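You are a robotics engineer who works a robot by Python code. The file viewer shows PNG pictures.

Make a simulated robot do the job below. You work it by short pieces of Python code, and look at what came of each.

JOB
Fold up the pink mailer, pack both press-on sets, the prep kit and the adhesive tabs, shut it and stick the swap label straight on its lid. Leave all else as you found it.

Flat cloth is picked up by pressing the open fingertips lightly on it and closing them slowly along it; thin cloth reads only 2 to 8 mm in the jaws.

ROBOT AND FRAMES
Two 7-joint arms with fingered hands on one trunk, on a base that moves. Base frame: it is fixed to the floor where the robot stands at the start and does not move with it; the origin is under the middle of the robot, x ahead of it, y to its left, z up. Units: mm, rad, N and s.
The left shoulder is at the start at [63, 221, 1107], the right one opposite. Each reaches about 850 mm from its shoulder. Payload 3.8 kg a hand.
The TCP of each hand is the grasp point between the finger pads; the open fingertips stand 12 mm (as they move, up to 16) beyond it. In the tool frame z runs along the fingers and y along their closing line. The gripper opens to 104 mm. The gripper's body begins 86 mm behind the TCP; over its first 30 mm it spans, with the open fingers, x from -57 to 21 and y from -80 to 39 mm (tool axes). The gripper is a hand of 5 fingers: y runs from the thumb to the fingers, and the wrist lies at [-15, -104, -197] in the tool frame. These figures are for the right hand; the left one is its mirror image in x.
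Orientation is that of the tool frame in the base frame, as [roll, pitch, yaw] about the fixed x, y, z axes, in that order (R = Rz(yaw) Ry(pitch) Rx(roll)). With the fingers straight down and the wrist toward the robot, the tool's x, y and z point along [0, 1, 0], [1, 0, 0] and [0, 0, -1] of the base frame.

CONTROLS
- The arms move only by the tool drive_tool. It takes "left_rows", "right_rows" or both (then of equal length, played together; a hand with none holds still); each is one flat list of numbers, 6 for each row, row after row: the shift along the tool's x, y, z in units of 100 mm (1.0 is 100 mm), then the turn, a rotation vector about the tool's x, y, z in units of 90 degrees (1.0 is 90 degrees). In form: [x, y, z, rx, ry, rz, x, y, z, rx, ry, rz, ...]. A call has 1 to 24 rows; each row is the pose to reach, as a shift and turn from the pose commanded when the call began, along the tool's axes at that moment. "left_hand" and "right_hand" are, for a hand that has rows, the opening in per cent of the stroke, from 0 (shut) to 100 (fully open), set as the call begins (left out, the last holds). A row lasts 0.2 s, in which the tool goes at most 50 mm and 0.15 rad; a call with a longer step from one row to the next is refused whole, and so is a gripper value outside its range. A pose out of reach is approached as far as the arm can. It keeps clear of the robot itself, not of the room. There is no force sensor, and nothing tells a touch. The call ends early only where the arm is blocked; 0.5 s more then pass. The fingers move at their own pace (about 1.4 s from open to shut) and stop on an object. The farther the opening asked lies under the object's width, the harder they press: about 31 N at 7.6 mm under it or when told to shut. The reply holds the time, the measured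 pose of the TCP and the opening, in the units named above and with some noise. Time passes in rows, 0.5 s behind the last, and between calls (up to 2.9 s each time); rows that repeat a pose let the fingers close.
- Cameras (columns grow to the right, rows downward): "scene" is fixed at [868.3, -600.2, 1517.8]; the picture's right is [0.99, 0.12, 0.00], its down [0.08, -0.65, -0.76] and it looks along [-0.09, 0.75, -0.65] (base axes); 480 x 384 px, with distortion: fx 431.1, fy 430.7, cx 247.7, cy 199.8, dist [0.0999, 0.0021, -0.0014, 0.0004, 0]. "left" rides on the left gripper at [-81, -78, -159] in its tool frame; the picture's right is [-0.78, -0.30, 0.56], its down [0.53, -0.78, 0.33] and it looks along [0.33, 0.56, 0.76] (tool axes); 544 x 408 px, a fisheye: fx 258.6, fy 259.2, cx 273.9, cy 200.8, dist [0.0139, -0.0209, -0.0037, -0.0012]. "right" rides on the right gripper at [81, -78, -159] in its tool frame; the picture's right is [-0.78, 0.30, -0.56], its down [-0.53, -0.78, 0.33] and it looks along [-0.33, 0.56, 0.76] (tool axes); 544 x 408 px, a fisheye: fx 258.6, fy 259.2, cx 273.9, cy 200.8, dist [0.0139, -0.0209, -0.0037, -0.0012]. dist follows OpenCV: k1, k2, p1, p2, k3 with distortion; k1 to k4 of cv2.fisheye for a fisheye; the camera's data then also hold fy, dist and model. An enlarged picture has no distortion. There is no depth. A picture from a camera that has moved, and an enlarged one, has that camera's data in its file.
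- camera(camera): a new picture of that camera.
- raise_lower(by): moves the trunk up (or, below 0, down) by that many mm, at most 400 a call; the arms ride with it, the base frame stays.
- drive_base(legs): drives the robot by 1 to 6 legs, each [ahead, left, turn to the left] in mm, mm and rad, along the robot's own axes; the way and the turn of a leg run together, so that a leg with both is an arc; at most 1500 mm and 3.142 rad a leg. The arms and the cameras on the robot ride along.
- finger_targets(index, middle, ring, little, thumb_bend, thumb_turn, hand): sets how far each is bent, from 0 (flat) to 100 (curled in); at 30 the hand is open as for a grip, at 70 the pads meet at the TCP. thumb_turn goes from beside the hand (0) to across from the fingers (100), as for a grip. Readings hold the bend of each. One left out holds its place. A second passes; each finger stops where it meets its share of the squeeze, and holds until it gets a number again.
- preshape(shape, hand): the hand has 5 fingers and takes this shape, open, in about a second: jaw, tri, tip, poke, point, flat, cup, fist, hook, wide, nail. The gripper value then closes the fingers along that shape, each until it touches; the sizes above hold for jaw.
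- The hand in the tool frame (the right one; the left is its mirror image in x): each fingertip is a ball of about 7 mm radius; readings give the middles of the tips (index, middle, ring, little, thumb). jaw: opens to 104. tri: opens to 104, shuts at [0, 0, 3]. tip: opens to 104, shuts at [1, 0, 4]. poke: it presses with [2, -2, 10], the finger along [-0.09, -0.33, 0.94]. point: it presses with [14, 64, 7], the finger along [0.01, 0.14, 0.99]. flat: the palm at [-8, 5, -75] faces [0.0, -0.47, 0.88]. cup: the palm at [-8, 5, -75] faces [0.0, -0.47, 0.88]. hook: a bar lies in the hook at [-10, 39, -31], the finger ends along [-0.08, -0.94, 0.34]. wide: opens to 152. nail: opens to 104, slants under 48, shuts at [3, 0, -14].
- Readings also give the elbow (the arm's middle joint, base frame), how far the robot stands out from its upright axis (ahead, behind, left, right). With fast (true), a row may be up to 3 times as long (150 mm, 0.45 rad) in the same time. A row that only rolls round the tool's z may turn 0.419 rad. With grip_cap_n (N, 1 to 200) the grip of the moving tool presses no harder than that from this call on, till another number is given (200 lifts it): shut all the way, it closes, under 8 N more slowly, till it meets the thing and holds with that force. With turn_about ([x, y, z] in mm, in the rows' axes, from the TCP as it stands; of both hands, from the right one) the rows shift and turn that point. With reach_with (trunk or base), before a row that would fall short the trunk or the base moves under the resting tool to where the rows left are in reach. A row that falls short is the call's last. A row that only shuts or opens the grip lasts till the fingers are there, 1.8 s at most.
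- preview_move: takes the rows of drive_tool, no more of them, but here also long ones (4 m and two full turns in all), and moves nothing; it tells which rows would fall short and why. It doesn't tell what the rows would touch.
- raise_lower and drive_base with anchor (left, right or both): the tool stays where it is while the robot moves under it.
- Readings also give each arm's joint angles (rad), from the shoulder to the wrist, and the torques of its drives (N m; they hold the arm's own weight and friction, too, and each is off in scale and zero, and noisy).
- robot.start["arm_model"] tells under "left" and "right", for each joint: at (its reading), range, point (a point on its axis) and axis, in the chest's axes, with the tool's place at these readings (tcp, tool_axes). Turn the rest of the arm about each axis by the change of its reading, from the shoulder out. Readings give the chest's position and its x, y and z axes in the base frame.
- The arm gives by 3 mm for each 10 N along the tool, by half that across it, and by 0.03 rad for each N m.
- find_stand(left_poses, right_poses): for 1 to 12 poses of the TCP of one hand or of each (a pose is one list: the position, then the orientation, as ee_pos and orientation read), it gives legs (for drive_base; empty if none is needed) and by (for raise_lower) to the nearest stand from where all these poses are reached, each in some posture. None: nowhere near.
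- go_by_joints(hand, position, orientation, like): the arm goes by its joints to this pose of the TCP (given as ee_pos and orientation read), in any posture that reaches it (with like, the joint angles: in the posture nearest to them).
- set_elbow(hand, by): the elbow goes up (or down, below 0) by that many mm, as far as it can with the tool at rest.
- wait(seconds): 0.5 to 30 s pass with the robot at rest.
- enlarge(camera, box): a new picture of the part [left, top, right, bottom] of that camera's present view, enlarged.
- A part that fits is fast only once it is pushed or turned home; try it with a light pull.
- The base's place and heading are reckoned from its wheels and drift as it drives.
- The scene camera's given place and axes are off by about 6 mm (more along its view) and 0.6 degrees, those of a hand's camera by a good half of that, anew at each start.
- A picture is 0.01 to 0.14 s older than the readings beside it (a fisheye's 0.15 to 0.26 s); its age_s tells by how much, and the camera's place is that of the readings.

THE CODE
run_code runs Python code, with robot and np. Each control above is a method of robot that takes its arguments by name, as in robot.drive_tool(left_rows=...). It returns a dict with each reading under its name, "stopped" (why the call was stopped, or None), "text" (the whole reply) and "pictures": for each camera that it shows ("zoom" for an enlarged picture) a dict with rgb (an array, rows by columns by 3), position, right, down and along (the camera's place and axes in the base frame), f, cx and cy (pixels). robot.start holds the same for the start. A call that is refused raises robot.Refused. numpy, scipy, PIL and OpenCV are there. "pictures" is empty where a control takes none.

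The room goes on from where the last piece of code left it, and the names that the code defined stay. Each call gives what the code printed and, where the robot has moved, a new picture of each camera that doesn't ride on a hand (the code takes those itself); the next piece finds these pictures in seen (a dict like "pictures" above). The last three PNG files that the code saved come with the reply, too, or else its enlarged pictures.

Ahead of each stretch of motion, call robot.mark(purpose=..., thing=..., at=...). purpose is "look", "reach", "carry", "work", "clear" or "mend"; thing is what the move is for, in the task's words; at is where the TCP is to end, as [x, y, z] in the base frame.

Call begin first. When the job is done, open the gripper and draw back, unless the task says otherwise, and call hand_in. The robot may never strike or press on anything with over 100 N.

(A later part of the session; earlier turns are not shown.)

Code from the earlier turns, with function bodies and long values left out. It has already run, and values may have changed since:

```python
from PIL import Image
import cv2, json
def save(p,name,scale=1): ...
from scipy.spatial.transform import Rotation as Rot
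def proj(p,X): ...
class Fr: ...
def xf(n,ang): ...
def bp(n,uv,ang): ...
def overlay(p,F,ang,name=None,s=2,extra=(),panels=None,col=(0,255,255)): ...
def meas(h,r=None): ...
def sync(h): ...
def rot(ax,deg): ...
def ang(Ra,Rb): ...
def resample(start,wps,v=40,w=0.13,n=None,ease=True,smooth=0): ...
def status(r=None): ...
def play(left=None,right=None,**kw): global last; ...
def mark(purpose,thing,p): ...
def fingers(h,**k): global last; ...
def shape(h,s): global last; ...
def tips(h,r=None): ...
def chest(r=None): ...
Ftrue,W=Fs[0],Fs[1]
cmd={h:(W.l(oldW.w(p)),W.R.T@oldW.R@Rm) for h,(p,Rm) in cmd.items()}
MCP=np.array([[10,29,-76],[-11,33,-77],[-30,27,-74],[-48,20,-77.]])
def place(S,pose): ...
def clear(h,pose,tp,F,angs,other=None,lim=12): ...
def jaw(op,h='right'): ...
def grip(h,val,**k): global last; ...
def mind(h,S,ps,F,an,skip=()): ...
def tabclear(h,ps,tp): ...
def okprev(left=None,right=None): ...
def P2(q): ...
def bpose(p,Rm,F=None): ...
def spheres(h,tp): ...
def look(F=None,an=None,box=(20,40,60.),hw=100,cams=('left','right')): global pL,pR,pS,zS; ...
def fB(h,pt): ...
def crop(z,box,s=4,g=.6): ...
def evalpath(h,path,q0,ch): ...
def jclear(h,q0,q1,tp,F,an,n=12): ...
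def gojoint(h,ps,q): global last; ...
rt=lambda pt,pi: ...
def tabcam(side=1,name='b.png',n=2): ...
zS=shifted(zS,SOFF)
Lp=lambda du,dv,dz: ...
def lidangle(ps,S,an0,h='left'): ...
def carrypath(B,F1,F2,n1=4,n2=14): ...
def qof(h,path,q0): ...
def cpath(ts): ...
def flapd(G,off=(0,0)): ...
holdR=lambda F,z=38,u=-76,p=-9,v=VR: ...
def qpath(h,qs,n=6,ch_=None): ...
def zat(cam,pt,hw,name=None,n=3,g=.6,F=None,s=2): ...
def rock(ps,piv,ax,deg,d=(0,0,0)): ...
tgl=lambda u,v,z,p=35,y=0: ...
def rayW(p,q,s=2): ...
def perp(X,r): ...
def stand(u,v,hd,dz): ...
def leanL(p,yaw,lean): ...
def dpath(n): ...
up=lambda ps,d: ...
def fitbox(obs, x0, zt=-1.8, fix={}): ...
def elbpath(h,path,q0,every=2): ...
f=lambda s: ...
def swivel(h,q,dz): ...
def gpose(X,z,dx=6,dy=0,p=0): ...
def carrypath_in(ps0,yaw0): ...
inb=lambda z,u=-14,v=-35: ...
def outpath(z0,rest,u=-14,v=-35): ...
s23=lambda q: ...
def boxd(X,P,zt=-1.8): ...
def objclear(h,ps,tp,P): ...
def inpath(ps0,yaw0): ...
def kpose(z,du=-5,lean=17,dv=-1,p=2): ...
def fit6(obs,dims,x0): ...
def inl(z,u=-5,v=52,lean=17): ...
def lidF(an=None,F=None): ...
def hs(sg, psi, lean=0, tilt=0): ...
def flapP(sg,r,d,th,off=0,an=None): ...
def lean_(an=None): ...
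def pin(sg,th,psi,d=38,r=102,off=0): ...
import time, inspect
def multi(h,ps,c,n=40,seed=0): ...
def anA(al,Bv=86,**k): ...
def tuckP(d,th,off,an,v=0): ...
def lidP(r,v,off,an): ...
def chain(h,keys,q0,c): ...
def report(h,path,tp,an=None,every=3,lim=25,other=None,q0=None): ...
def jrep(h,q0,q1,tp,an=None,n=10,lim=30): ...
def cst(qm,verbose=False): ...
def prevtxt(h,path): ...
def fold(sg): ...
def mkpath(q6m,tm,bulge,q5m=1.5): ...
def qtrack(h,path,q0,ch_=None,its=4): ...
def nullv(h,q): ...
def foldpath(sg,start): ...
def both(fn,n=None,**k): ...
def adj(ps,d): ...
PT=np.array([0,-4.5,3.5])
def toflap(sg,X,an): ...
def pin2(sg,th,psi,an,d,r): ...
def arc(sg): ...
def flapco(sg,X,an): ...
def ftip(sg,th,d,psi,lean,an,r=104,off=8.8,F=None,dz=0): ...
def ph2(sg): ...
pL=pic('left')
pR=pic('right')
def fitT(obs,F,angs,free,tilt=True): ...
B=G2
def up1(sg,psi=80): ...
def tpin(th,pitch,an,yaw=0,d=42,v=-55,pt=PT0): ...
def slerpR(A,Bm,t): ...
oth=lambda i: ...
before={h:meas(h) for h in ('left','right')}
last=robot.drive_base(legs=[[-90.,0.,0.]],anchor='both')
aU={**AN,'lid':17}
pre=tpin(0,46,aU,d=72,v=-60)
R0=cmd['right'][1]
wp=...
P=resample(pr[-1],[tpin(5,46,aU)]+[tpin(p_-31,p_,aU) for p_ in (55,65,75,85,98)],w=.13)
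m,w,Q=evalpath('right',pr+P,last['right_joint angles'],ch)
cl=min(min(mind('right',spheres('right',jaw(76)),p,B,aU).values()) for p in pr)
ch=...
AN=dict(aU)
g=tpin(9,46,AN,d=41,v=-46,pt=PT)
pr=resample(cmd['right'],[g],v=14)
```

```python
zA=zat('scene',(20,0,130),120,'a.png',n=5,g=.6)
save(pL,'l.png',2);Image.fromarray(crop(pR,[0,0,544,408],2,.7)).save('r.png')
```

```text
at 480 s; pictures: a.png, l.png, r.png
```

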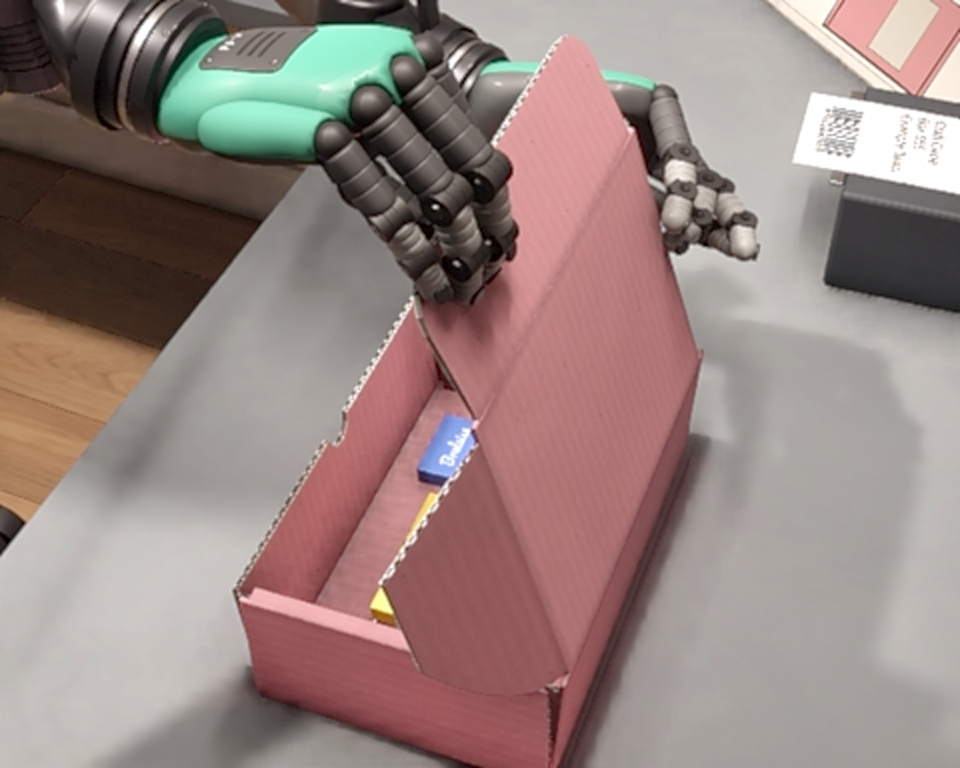

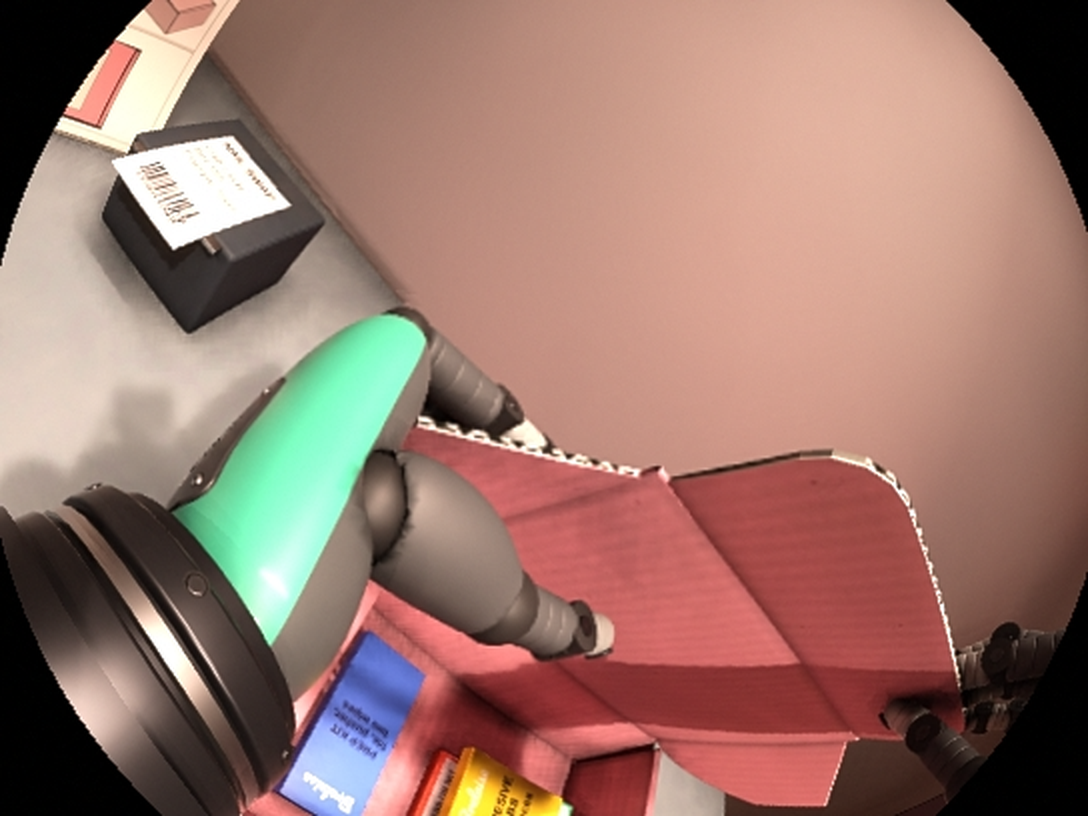

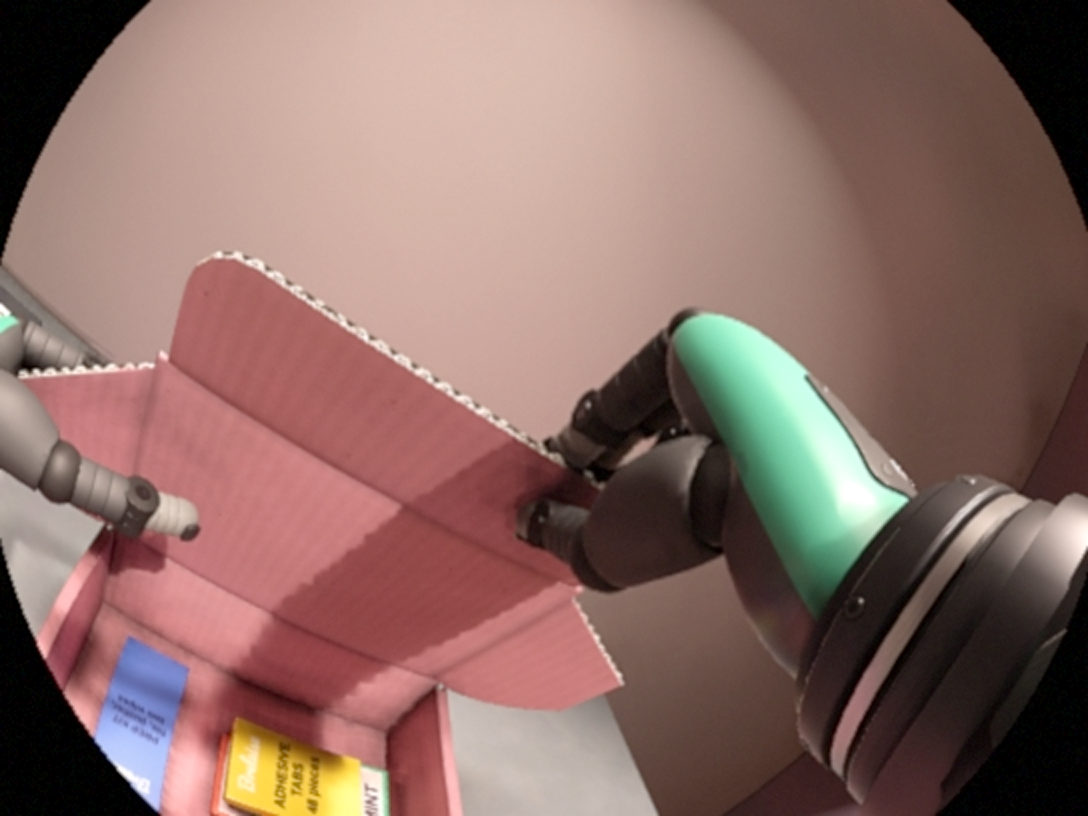

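```python
obs=[(zA,'F',(-147.5,-115.7),P2((236,592))),(zA,'B',(148.3,115.5),P2((702,351))),(zA,'B',(148.3,-115.5),P2((555,688))),(zA,'base',(-74.5,-118.5),P2((261,693))),
(zA,'lid',(292.3,108),P2((633,130))),(zA,'lid',(292.3,-108),P2((476,425))),(zA,'F',(-147.5,0),P2((334,426))),(zA,'dR',(262.9,-171.1),P2((382,585))),(zA,'T',(358.6,84),P2((562,38))),
(pL,'lid',(292.3,108),P2((661,467))),(pL,'lid',(285.1,108),P2((641,475))),(pL,'dL',(262.9,171.1),P2((418,425))),(pL,'lid',(292.3,-108),P2((856,739))),(pL,'B',(148.3,-115.5),P2((656,745))),(pL,'dR',(262.9,-171.1),P2((827,805))),(pL,'T',(340,102.7),P2((830,455))),
(pR,'lid',(292.3,-108),P2((581,589))),(pR,'dR',(262.9,-171.1),P2((622,683))),(pR,'B',(148.3,-115.5),P2((441,686))),(pR,'lid',(292.3,108),P2((161,354))),(pR,'T',(358.6,84),P2((235,255))),(pR,'base',(74.5,111),P2((104,604)))]
G,a_=fitT(obs,B,{**AN,'T':10},['B','lid','dL','dR','T'])
G2,a2=fitT(obs,B,{**AN,'T':10},['B','lid','dL','dR','T'],tilt=False)
for h in ('left','right'): print(h,clear(h,meas(h),last[h+'_fingertips'],G2,a2,lim=25))
Rm,t=xf('T',a2);print(((G2.l(tips('right'))-t)@Rm-[292.3,0,0]).round(1))
print(fB('right',W.w(meas('right')[0])))
```

```text
pose [91.8 24.6] -1.1 tilt 3.2 dS [ 1.4  1.9 -2.1] {'B': 86.5, 'lid': 18.9, 'dL': 30.0, 'dR': 23.8, 'T': 10.8} res [0.5 2.2 1.6 1.2 0.3 2.  1.6 1.3 1.2 0.1 0.6 1.4 2.2 3.  1.1 4.5 2.4 1.9
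 1.  2.6 3.6 2.7]
pose [95.3 21.4] -0.8 tilt 0.0 dS [ 6.   0.4 -8.4] {'B': 92.0, 'lid': 14.1, 'dL': 27.1, 'dR': 24.2, 'T': 11.1} res [ 2.7  6.9  2.3  3.4  2.   4.2  4.4  1.4  3.5  4.4  3.6  2.2  5.8  3.5
  5.9 10.5  5.2  3.7  5.5  5.1  9.6  3.4]
left dL/middle:-4 lid/middle:-4 dL/index:-1 lid/index:-1 dL/little:1 dL/ring:4 dL/palm:6 dL/thumb:24
right T/index:-9 T/middle:-8 T/ring:-8 T/little:-6 T/thumb:3
[[ 49.  -38.2  -0. ]
 [ 52.1 -54.1  -0.4]
 [ 54.5 -70.9  -0.4]
 [ 67.1 -86.8   1.3]
 [ 45.7 -43.7  11.5]]
[ 1.8 -0.2  2.7]
at 480 s; pictures: none, as the robot has not moved
```

```python
pv=np.array([-75.,0,-1.8]);C0=G.w(rot('y',-3.2)@(bp('lid',(292.3,0,-.9),a_)-pv)+pv)
Cf=G.w(bp('lid',(292.3,0,-.9),a_));print(C0.round(1),Cf.round(1))
axv=G.R[:,1];dC=np.array([3,0,Cf[2]-C0[2]-.5])
def about(ps,c,ax,deg,d=(0,0,0)):
    Rr=Rot.from_rotvec(np.array(ax)*np.radians(deg)).as_matrix();return (c+Rr@(ps[0]-c)+np.array(d),Rr@ps[1])
N=9;ts=np.cumsum(np.r_[.6,np.ones(N-2),.6]);ts/=ts[-1]
pr=[about(cmd['right'],C0,axv,-53*t,dC*min(1,t*2.5)) for t in ts]
Bn=Fr(G.o[:2]+[3-(Cf[0]-C0[0]),0],G.a,0);aN={**AN,**a_,'T':68}
print(Bn.o,clear('right',pr[-1],last['right_fingertips'],Bn,aN,other=oth(0),lim=30),tabclear('right',pr[-1],last['right_fingertips']))
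print(qtrack('right',pr,last['right_joint angles'])[-1].round(2))
if okprev(right=pr):
    mark('work','pink mailer tuck flap',pr[-1][0]);play(right=pr);status();print(last['right_fingertips']);B=Bn;AN=aN;look(hw=120,box=(10,0,130))
```

```text
[121.4  24.  218.9] [133.5  23.8 212.8]
[82.60970056 24.59505796  0.        ] T/little:-6 T/index:-5 T/middle:-5 T/ring:-5 T/thumb:-1 lid/thumb:29 (53, 364)
[ 0.64  0.42 -1.35  1.4   1.42  1.56 -0.96]
left pos [142.7 129.1 169.9] err [-0.   0.1  0.3] roterr [0. 0. 0.] open 40.0 q [ 0.36  0.53 -0.72  1.65  2.34  0.38 -0.14]
right pos [ 79.6 -21.4 221.8] err [-0.7  0.6  0.3] roterr [-0.6  0.5  0.5] open 0.0 q [ 0.64  0.44 -1.35  1.42  1.42  1.54 -0.97]
t 482.7 stopped None
[[3.5, 1.2, 3.2], [-9.3, 1.7, 1.0], [-28.3, 3.3, 0.6], [-43.6, 5.7, -11.3], [-0.3, -12.2, 1.9]]
at 483 s; pictures: scene, s.png, l.png, r.png
```

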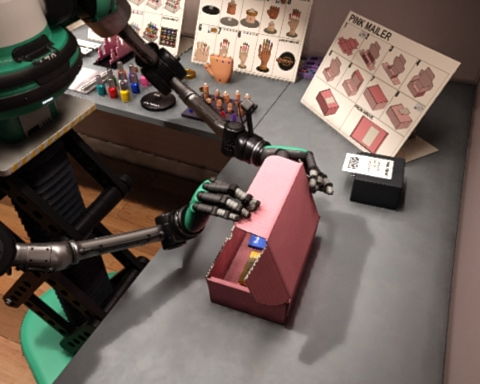

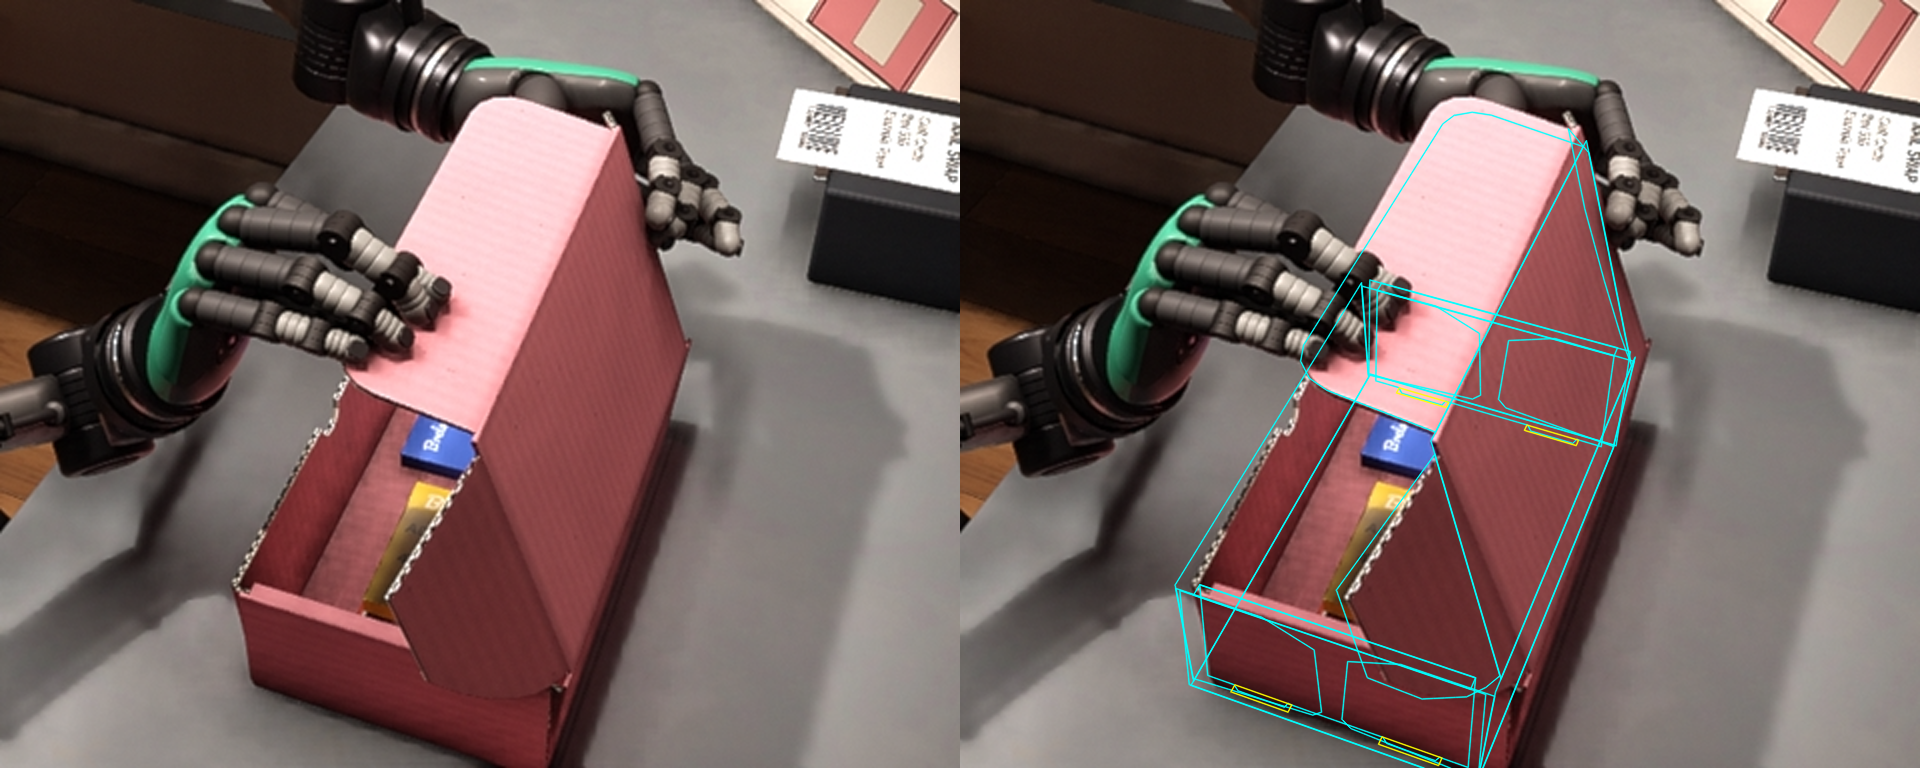

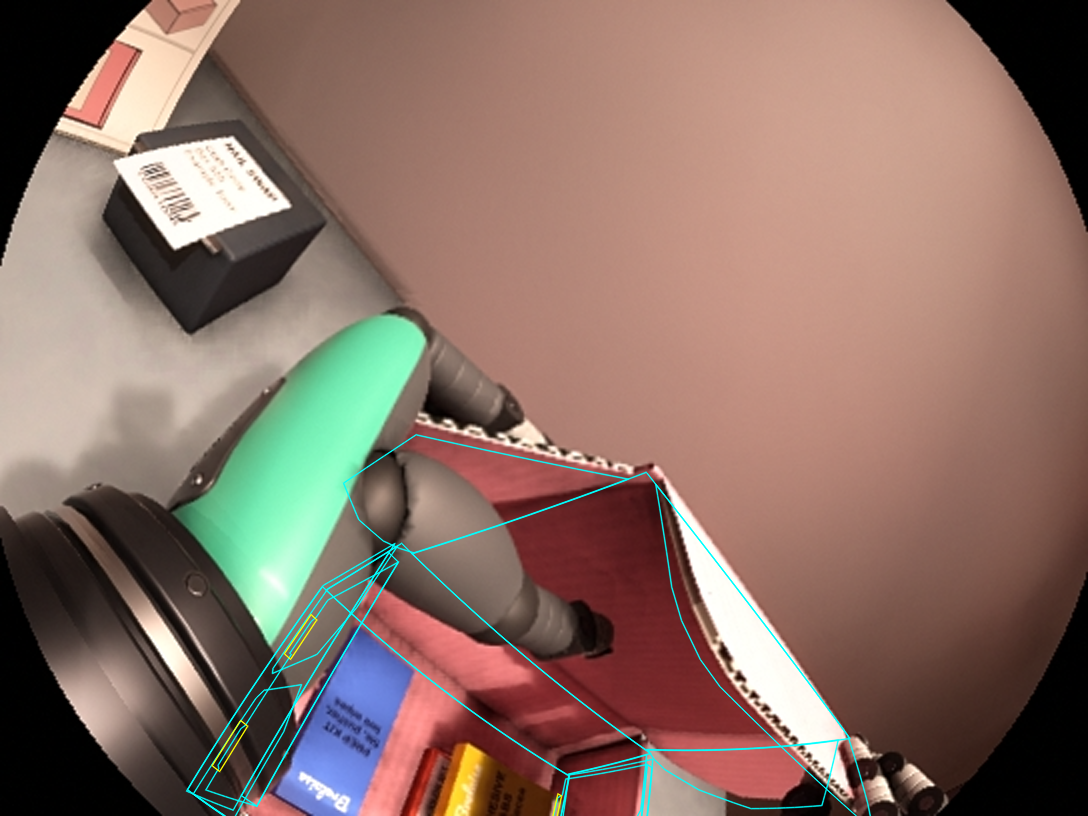

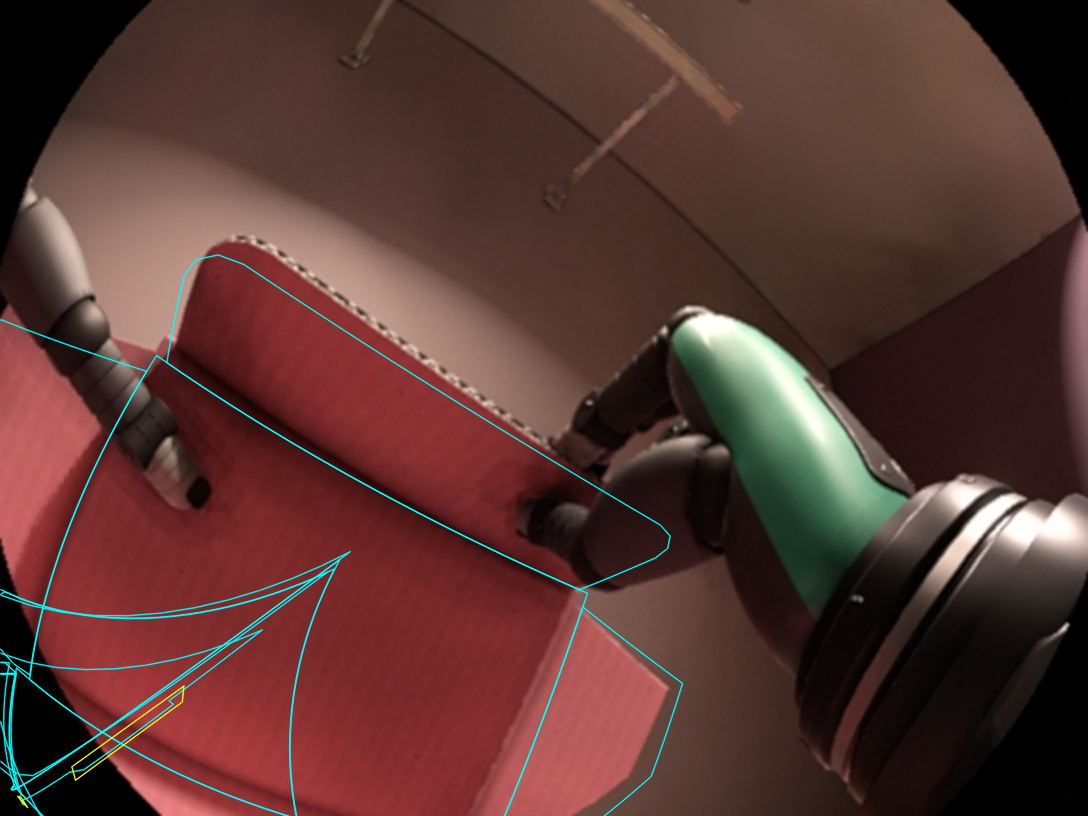

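```python
obs=[(zS,'F',(-147.5,-115.7),P2((236,588))),(zS,'B',(148.3,115.5),P2((690,340))),(zS,'B',(148.3,-115.5),P2((558,688))),(zS,'base',(-74.5,-118.5),P2((253,683))),
(zS,'lid',(292.3,108),P2((621,126))),(zS,'lid',(292.3,-108),P2((477,442))),(zS,'F',(-147.5,0),P2((330,413))),(zS,'dR',(262.9,-171.1),P2((390,598))),
(pL,'lid',(292.3,108),P2((652,465))),(pL,'dL',(262.9,171.1),P2((420,420))),(pL,'B',(148.3,-115.5),P2((646,728))),
(pR,'lid',(292.3,-108),P2((580,590))),(pR,'dR',(262.9,-171.1),P2((668,688))),(pR,'lid',(292.3,108),P2((168,338))),(pR,'T',(358.6,84),P2((240,238)))]
G,a_=fitT(obs,B,AN,['B','lid','dL','dR','T'])
B=G;AN={**AN,**a_};aR={**AN,'T':32,'lid':AN['lid']-2}
o_,Rl=lidF(aR)
def side(sg,n,v,z,psi,lean=-3):
    # TCP n ahead of the lid's plane at height z
    r=(z-o_[2]-n*Rl[2,2])/Rl[2,0];p=o_+Rl@np.array([r,sg*v,n]);return bpose(p,hs(sg,psi,lean))
midL=side(1,48,172,176,60);midR=side(-1,55,172,176,60)
pl=resample(cmd['left'],[side(1,8,140,172,50),midL],v=20,smooth=1)
R0=cmd['right'][1];p0=cmd['right'][0]
wp=[(p0+[-12,-2,6],R0),(p0+[-38,-30,6],slerpR(R0,midR[1],.12)),(p0+[-38,-95,-18],slerpR(R0,midR[1],.55)),midR]
pr=resample(cmd['right'],wp,v=26,w=.135,smooth=1);pl=resample(cmd['left'],[side(1,8,140,172,50),midL],n=len(pr)-4,smooth=1);pl=[cmd['left']]*4+pl
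report('left',pl,jaw(90,'left'),aR,every=2,lim=16,other=lambda i:('right',pr[i],jaw(90)))
report('right',pr,jaw(90),aR,every=2,lim=16)
```

```text
pose [93.7 26.9] 0.3 tilt 1.7 dS [ 1.8  0.3 -2.3] {'B': 84.9, 'lid': 23.2, 'dL': 26.6, 'dR': 22.5, 'T': 60.2} res [1.2 3.3 3.3 3.1 1.8 4.6 3.8 4.7 3.  3.2 7.1 0.6 2.9 7.5 4.2]
0 [ 50. 102. 170.] [ 0.37  0.53 -0.72  1.65  2.34  0.38 -0.14] el [-336.  399.  203.] dL/little:-5 dL/ring:-1 dL/palm:3 dL/index:4 dL/middle:6 tab 116
2 [ 50. 102. 170.] [ 0.37  0.53 -0.72  1.65  2.34  0.38 -0.14] el [-336.  399.  203.] dL/little:-5 dL/ring:-1 dL/palm:3 dL/index:4 dL/middle:6 tab 116
4 [ 49. 107. 170.] [ 0.36  0.54 -0.71  1.65  2.33  0.38 -0.13] el [-339.  401.  203.] dL/little:0 dL/ring:3 dL/palm:7 dL/index:8 dL/middle:10 tab 116
6 [ 47. 121. 171.] [ 0.32  0.55 -0.67  1.66  2.29  0.36 -0.1 ] el [-346.  404.  202.] dL/little:13 tab 116
8 [ 45. 136. 172.] [ 0.29  0.56 -0.63  1.67  2.25  0.34 -0.07] el [-355.  408.  201.]  tab 117
10 [ 36. 147. 173.] [ 0.25  0.6  -0.59  1.7   2.24  0.28 -0.03] el [-364.  419.  204.]  tab 117
12 [ 24. 156. 174.] [ 0.21  0.64 -0.55  1.73  2.22  0.21  0.  ] el [-375.  430.  208.]  tab 118
14 [ 12. 165. 175.] [ 0.16  0.67 -0.49  1.75  2.2   0.12  0.03] el [-388.  437.  210.]  tab 119
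16 [  2. 172. 176.] [ 0.11  0.67 -0.43  1.76  2.18  0.04  0.04] el [-398.  440.  211.]  tab 120
0 [-26. -54. 226.] [ 0.62  0.46 -1.35  1.47  1.41  1.56 -0.99] el [-274. -278.  217.]  tab 58
2 [-49. -79. 226.] [ 0.56  0.62 -1.33  1.71  1.53  1.52 -0.87] el [-297. -319.  225.]  tab 80
4 [-52. -99. 220.] [ 0.53  0.74 -1.3   1.84  1.66  1.45 -0.69] el [-312. -349.  239.]  tab 98
6 [ -52. -119.  213.] [ 0.51  0.86 -1.27  1.94  1.79  1.35 -0.49] el [-325. -377.  258.]  tab 114
8 [ -51. -138.  206.] [ 0.5   0.99 -1.25  2.01  1.9   1.22 -0.26] el [-337. -402.  282.]  tab 127
10 [ -42. -150.  198.] [ 0.52  1.08 -1.23  2.01  1.98  1.04 -0.01] el [-343. -418.  303.]  tab 135
12 [ -29. -158.  190.] [ 0.55  1.13 -1.21  1.97  2.    0.84  0.27] el [-345. -427.  317.]  tab 138
14 [ -15. -166.  182.] [ 0.58  1.15 -1.19  1.88  1.91  0.63  0.62] el [-344. -430.  325.]  tab 135
16 [  -5. -172.  176.] [ 0.6   1.14 -1.18  1.78  1.69  0.48  1.02] el [-339. -429.  326.]  tab 120
at 483 s; pictures: none, as the robot has not moved
```

```python
pr=[cmd['right']]+pr
pl=[cmd['left']]*2+resample(cmd['left'],[side(1,8,142,172,50),midL],n=len(pr)-2,smooth=1)
if okprev(pl,pr):
    mark('reach','pink mailer dust flaps',midR[0]);play(pl,pr,left_hand=92/1.52,right_hand=92/1.04,grip_cap_n=200);status();ch=chest()
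    AN=aR;look(hw=120,box=(10,0,130))
```

```text
left pos [ 96.7 198.9 176.7] err [1.5 0.  0.7] roterr [-0.1  0.1 -0.2] open 93.7 q [ 0.11  0.68 -0.43  1.77  2.18  0.04  0.05]
right pos [  89.3 -143.8  176.5] err [-0.2  1.4  0.5] roterr [ 0.  -0.   0.3] open 94.0 q [ 0.62  1.15 -1.2   1.78  1.68  0.49  1.03]
t 488.9 stopped None
at 489 s; pictures: scene, s.png, l.png, r.png
```

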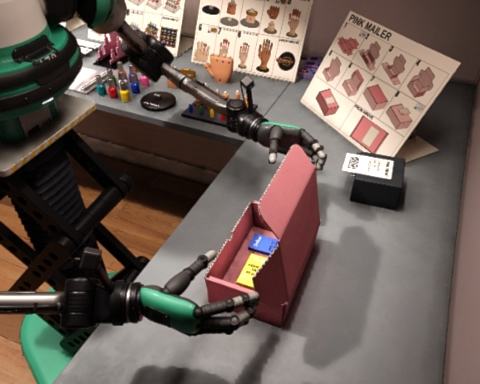

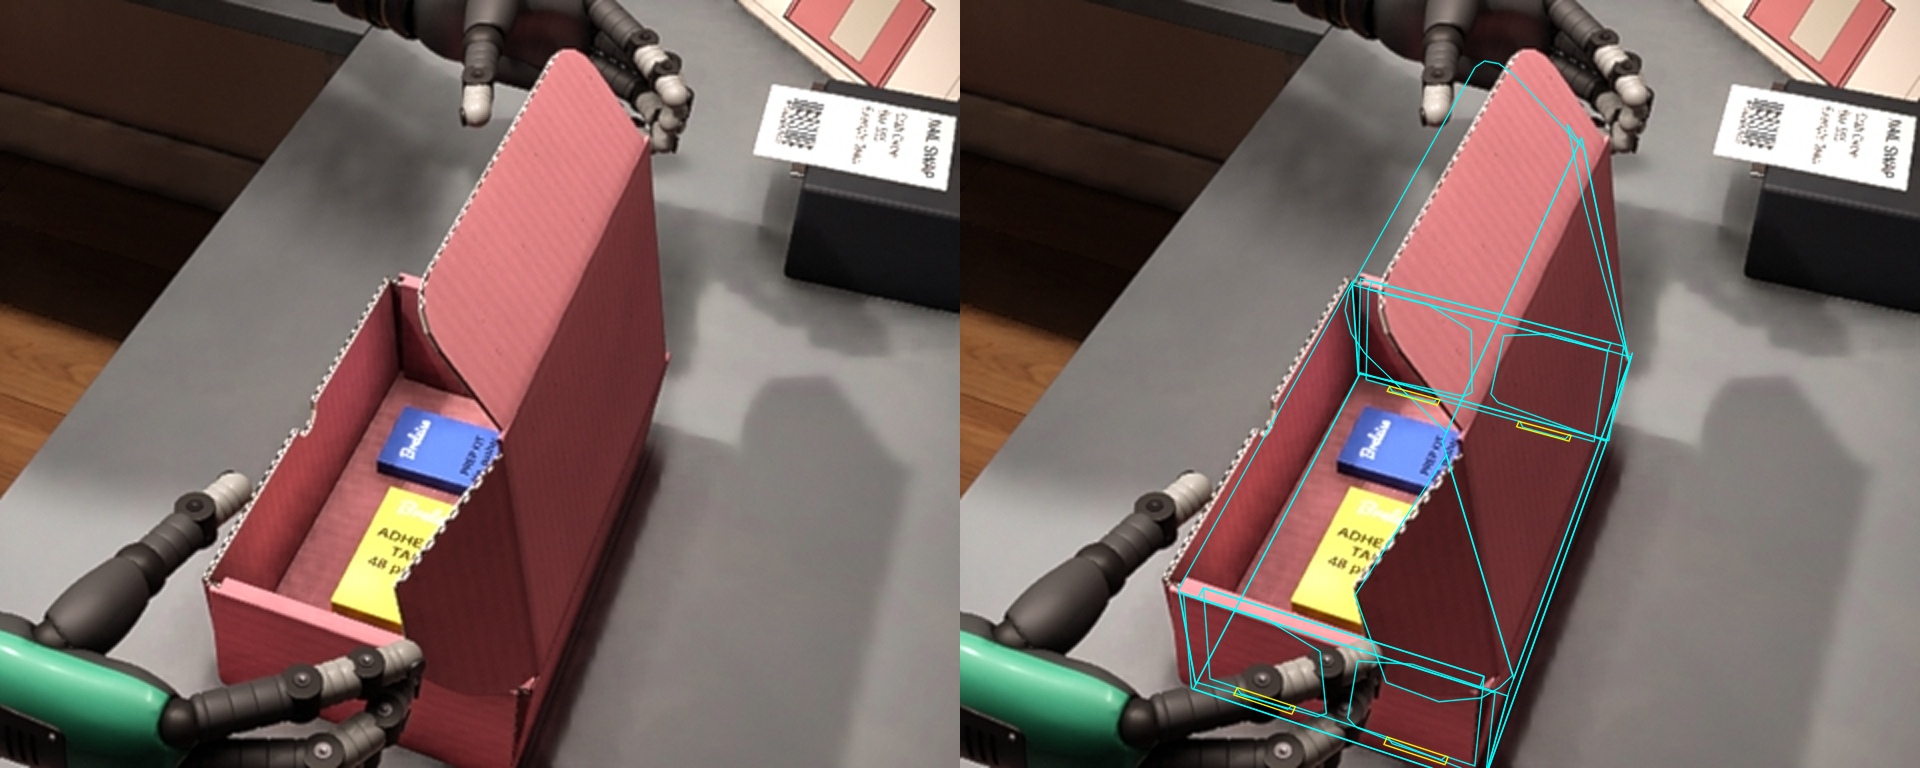

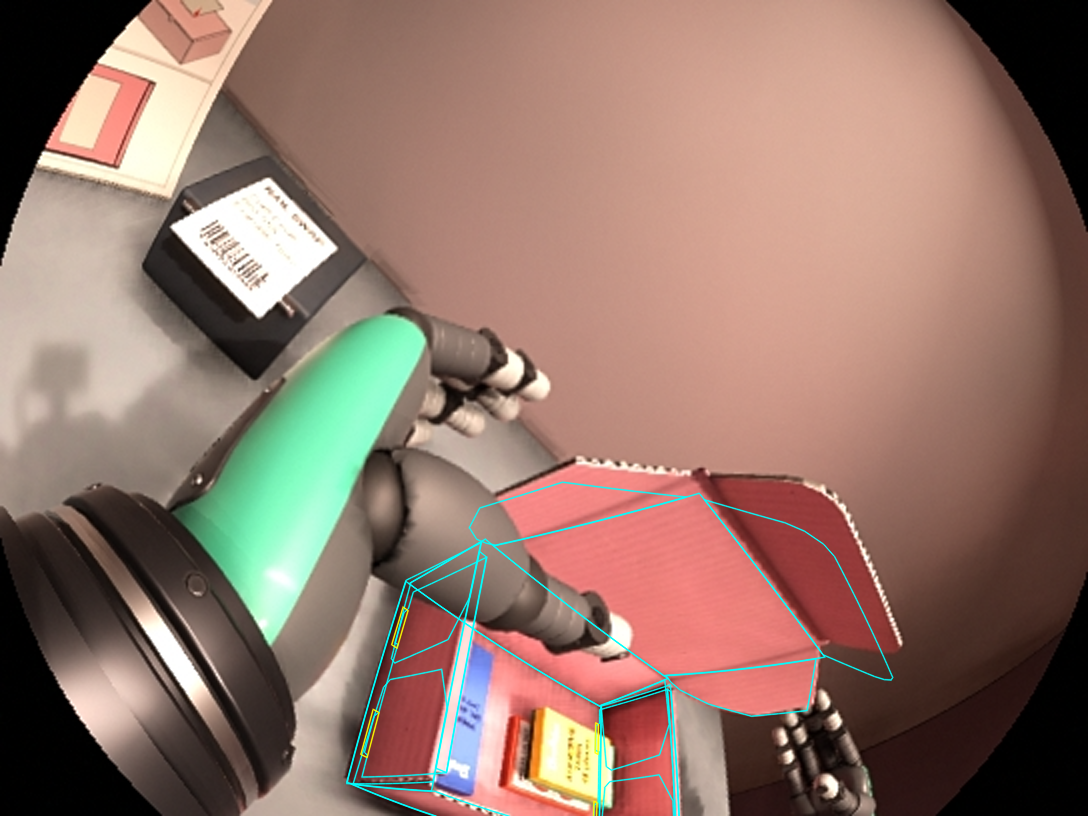

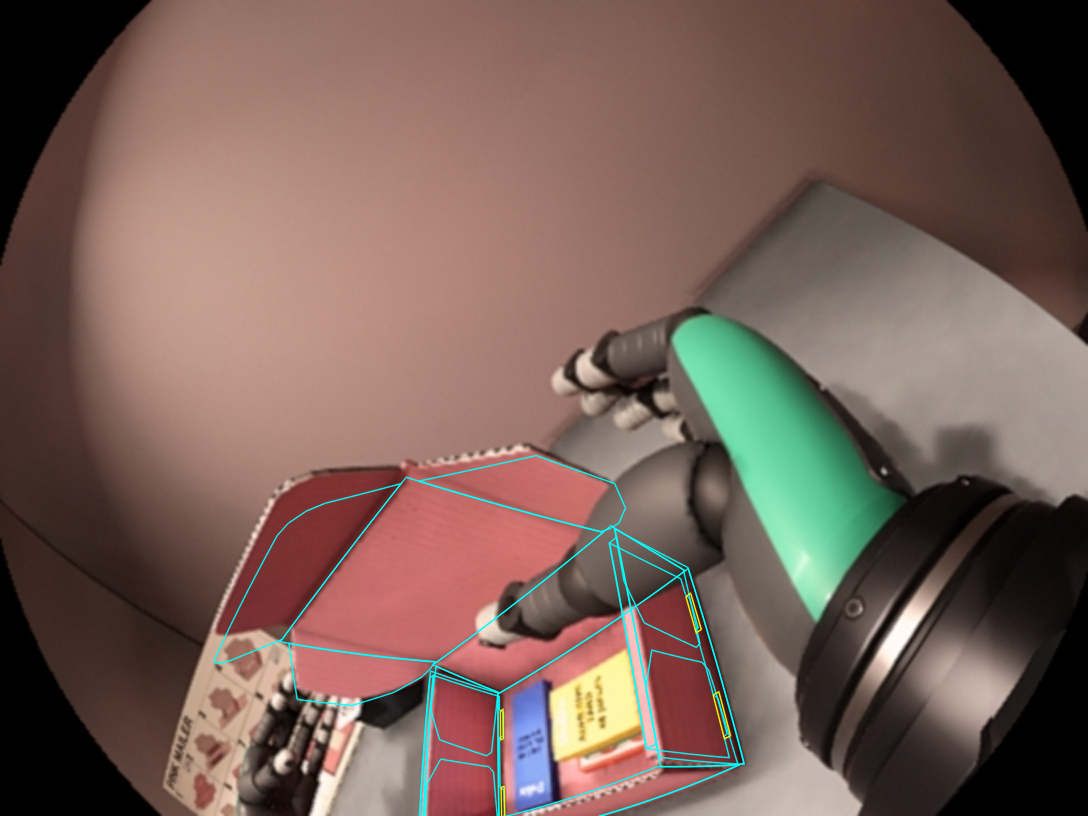

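```python
obs=[(zS,'F',(-147.5,-115.7),P2((206,580))),(zS,'F',(-147.5,115.7),P2((390,280))),(zS,'B',(148.3,115.5),P2((670,353))),(zS,'B',(148.3,-115.5),P2((517,690))),
(zS,'lid',(292.3,108),P2((648,137))),(zS,'lid',(292.3,-108),P2((501,430))),(zS,'F',(-147.5,0),P2((306,417))),(zS,'dR',(262.9,-171.1),P2((398,583))),(zS,'T',(358.6,84),P2((560,53))),
(pL,'lid',(292.3,108),P2((703,470))),(pL,'dL',(262.9,171.1),P2((576,461))),(pL,'B',(148.3,-115.5),P2((668,679))),(pL,'lid',(292.3,-108),P2((826,643))),(pL,'dR',(262.9,-171.1),P2((811,708))),(pL,'base',(-74.5,118.5),P2((349,783))),(pL,'F',(-147.5,115.7),P2((435,792))),
(pR,'lid',(292.3,-108),P2((406,463))),(pR,'dR',(262.9,-171.1),P2((529,446))),(pR,'lid',(292.3,108),P2((277,625))),(pR,'B',(148.3,115.5),P2((434,662))),(pR,'base',(-74.5,-118.5),P2((744,765))),(pR,'F',(-147.5,-115.7),P2((660,770))),(pR,'dL',(262.9,171.1),P2((289,688)))]
G,a_=fitT(obs,B,AN,['B','lid','dL','dR','T','F'],tilt=False);B=G;AN={**AN,**a_}
for h in ('left','right'): print(h,B.l(tips(h)).round().tolist())
mark('reach','pink mailer dust flaps',cmd['right'][0])
shape('right','flat');shape('left','flat');print(MCP)
look(hw=130,box=(0,0,130))
```

```text
pose [92.8 26. ] -0.7 tilt 0.0 dS [ 2.7 -0.7 -0.8] {'B': 86.5, 'lid': 13.6, 'dL': 27.9, 'dR': 26.2, 'T': 26.2, 'F': 85.7} res [1.1 1.4 3.  6.8 2.  4.1 0.5 1.4 0.4 1.3 1.  4.1 1.1 2.1 2.5 1.3 2.7 1.2
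 3.1 2.3 1.  1.9 4.7]
left [[49.0, 196.0, 180.0], [49.0, 197.0, 163.0], [47.0, 200.0, 147.0], [36.0, 215.0, 132.0], [-42.0, 143.0, 180.0]]
right [[47.0, -193.0, 180.0], [47.0, -192.0, 162.0], [44.0, -196.0, 147.0], [34.0, -210.0, 132.0], [-48.0, -141.0, 178.0]]
[3.0, 4.0, 3.0, 6.0, 34.0, 15.0] [[11.0, 93.0, -21.8], [-11.1, 101.7, -13.4], [-33.0, 95.2, -21.3], [-52.8, 72.5, -31.0], [48.0, 52.5, -43.7]] None
[1.0, 4.0, 1.0, 7.0, 34.0, 12.0] [[-11.0, 95.2, -22.9], [10.4, 101.2, -14.0], [32.4, 95.1, -22.2], [52.3, 70.8, -30.5], [-46.9, 51.9, -45.7]] None
[[ 10.  29. -76.]
 [-11.  33. -77.]
 [-30.  27. -74.]
 [-48.  20. -77.]]
at 491 s; pictures: scene, s.png, l.png, r.png
```

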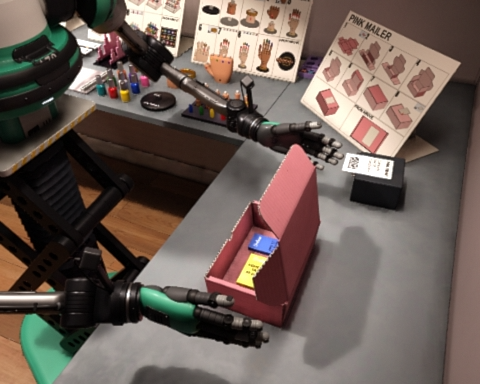

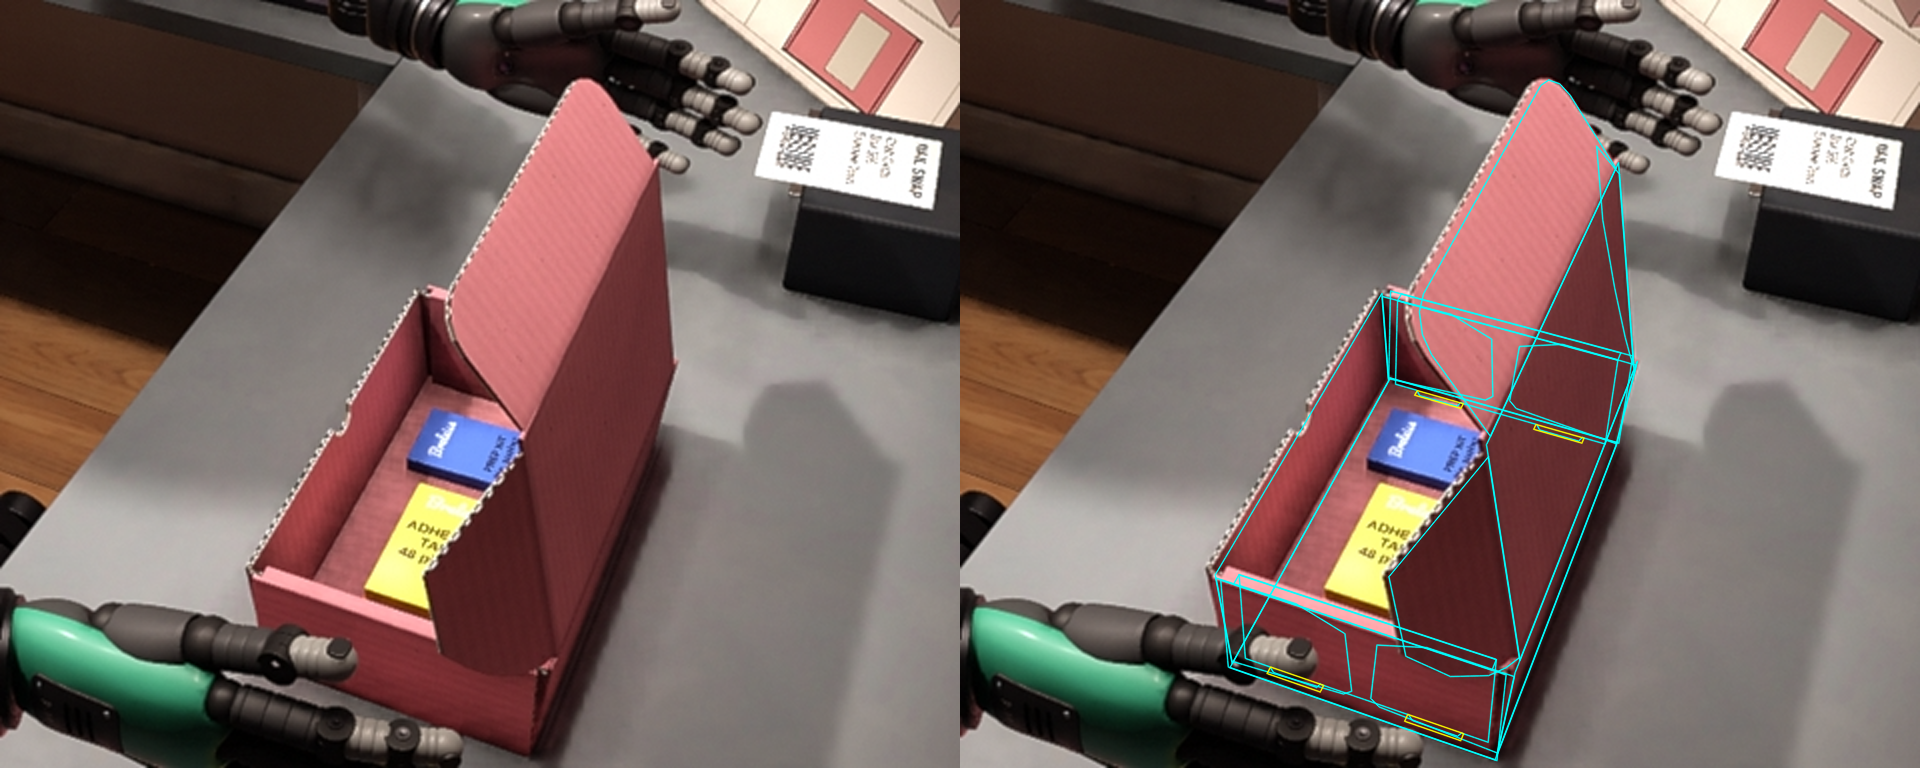

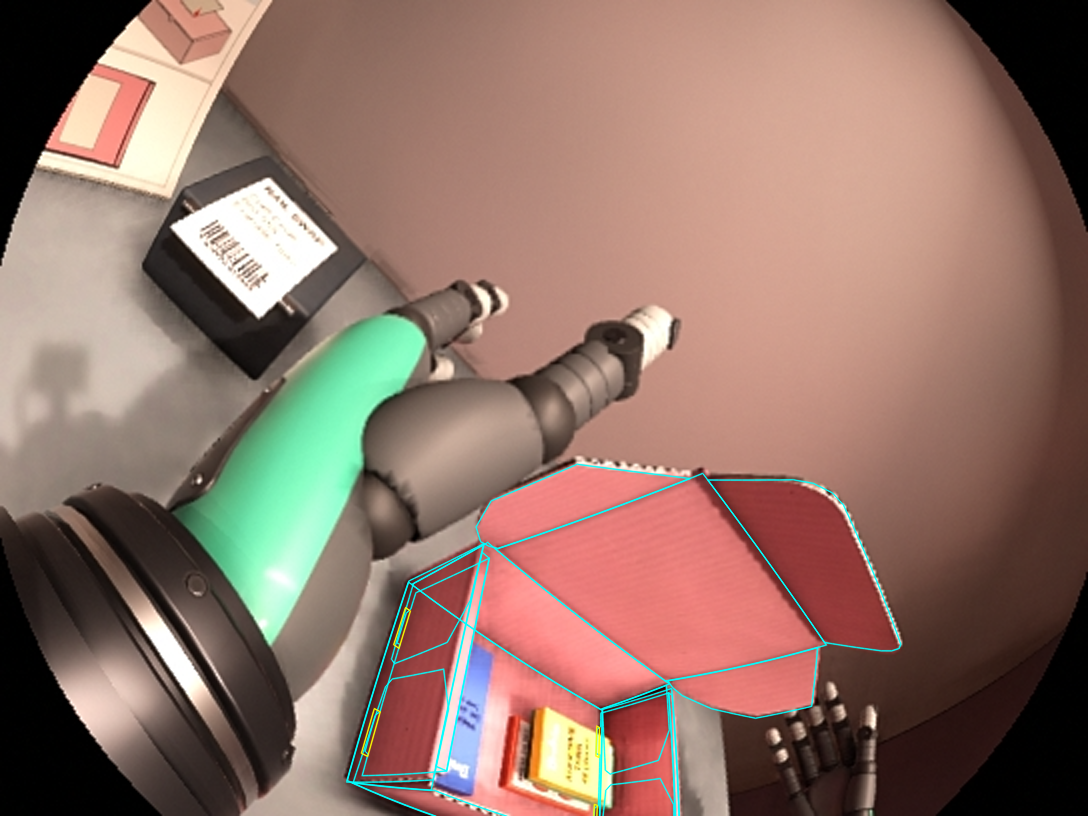

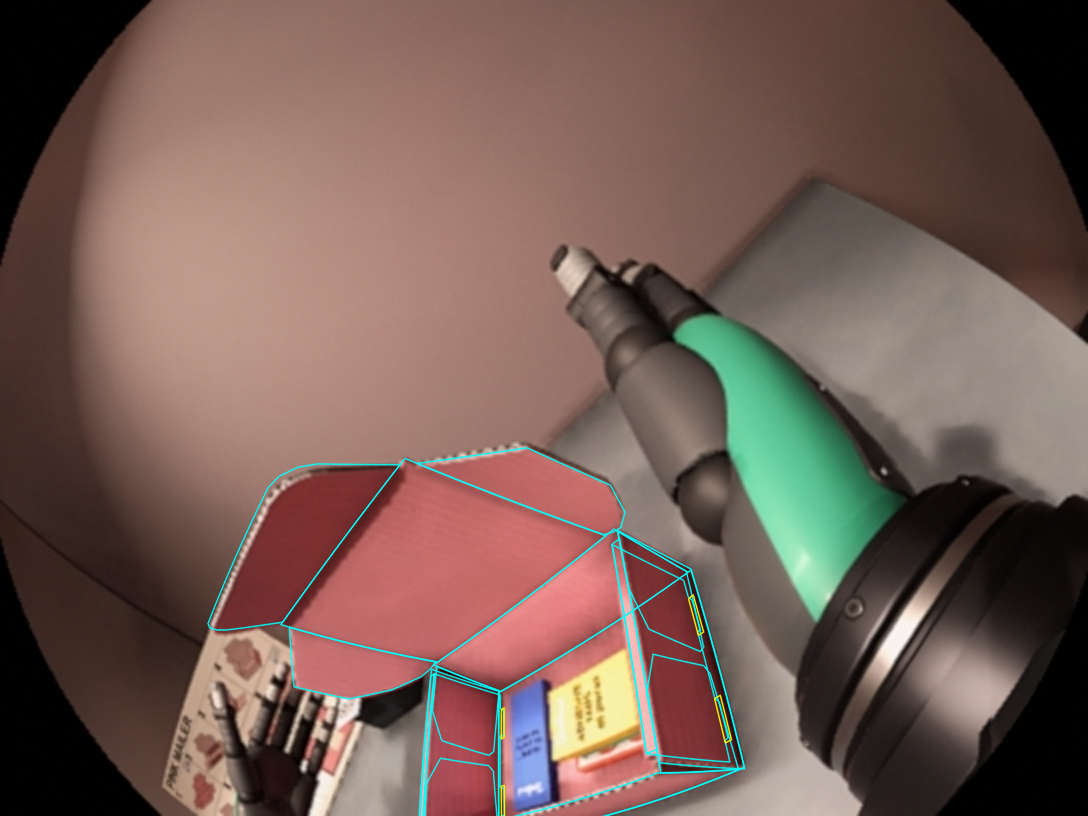

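```python
fingers('right',thumb_turn=0,thumb_bend=12,little=0);fingers('left',thumb_turn=0,thumb_bend=12,little=0)
TP={h:np.array(last[h+'_fingertips']) for h in ('left','right')}
for h in TP:
    t=TP[h];print(h,np.c_[t[:,0],t[:,1]*.766+t[:,2]*.643,-t[:,1]*.643+t[:,2]*.766].round(1).tolist())
zA=zat('scene',(0,-230,170),60,'a.png',n=4,g=.6);zB=zat('scene',(0,230,170),60,'b.png',n=4,g=.6)
def drawhand(z,h,name):
    im=np.ascontiguousarray(crop(z,[0,0,z['rgb'].shape[1],z['rgb'].shape[0]],2,.6));S=spheres(h,last[h+'_fingertips']);X=W.w(place(S,meas(h)))
    q=(proj(z,X)+.5)*2-.5;rr=S[:,3]*z['f']*2/((X-z['position'])@z['along'])
    for a,b,k in zip(q,rr,S[:,4]):
        if k<6: cv2.circle(im,(int(a[0]),int(a[1])),int(b),(0,255,255) if k<4 else (255,255,0),1,cv2.LINE_AA)
    Image.fromarray(im).save(name)
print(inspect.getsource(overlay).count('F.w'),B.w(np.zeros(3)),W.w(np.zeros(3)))
```

```text
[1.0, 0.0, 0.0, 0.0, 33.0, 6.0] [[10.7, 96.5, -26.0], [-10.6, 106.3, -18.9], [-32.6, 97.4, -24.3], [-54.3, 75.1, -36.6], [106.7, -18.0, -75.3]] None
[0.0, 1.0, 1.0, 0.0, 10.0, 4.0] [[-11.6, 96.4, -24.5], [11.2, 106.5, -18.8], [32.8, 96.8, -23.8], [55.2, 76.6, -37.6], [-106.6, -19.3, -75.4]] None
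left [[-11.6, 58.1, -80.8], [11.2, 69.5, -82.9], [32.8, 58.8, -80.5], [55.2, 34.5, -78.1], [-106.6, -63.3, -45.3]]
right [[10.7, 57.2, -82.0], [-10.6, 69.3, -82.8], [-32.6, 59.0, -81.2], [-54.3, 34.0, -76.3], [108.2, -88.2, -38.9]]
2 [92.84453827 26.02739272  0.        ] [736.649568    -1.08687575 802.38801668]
at 493 s; pictures: scene, a.png, b.png
```

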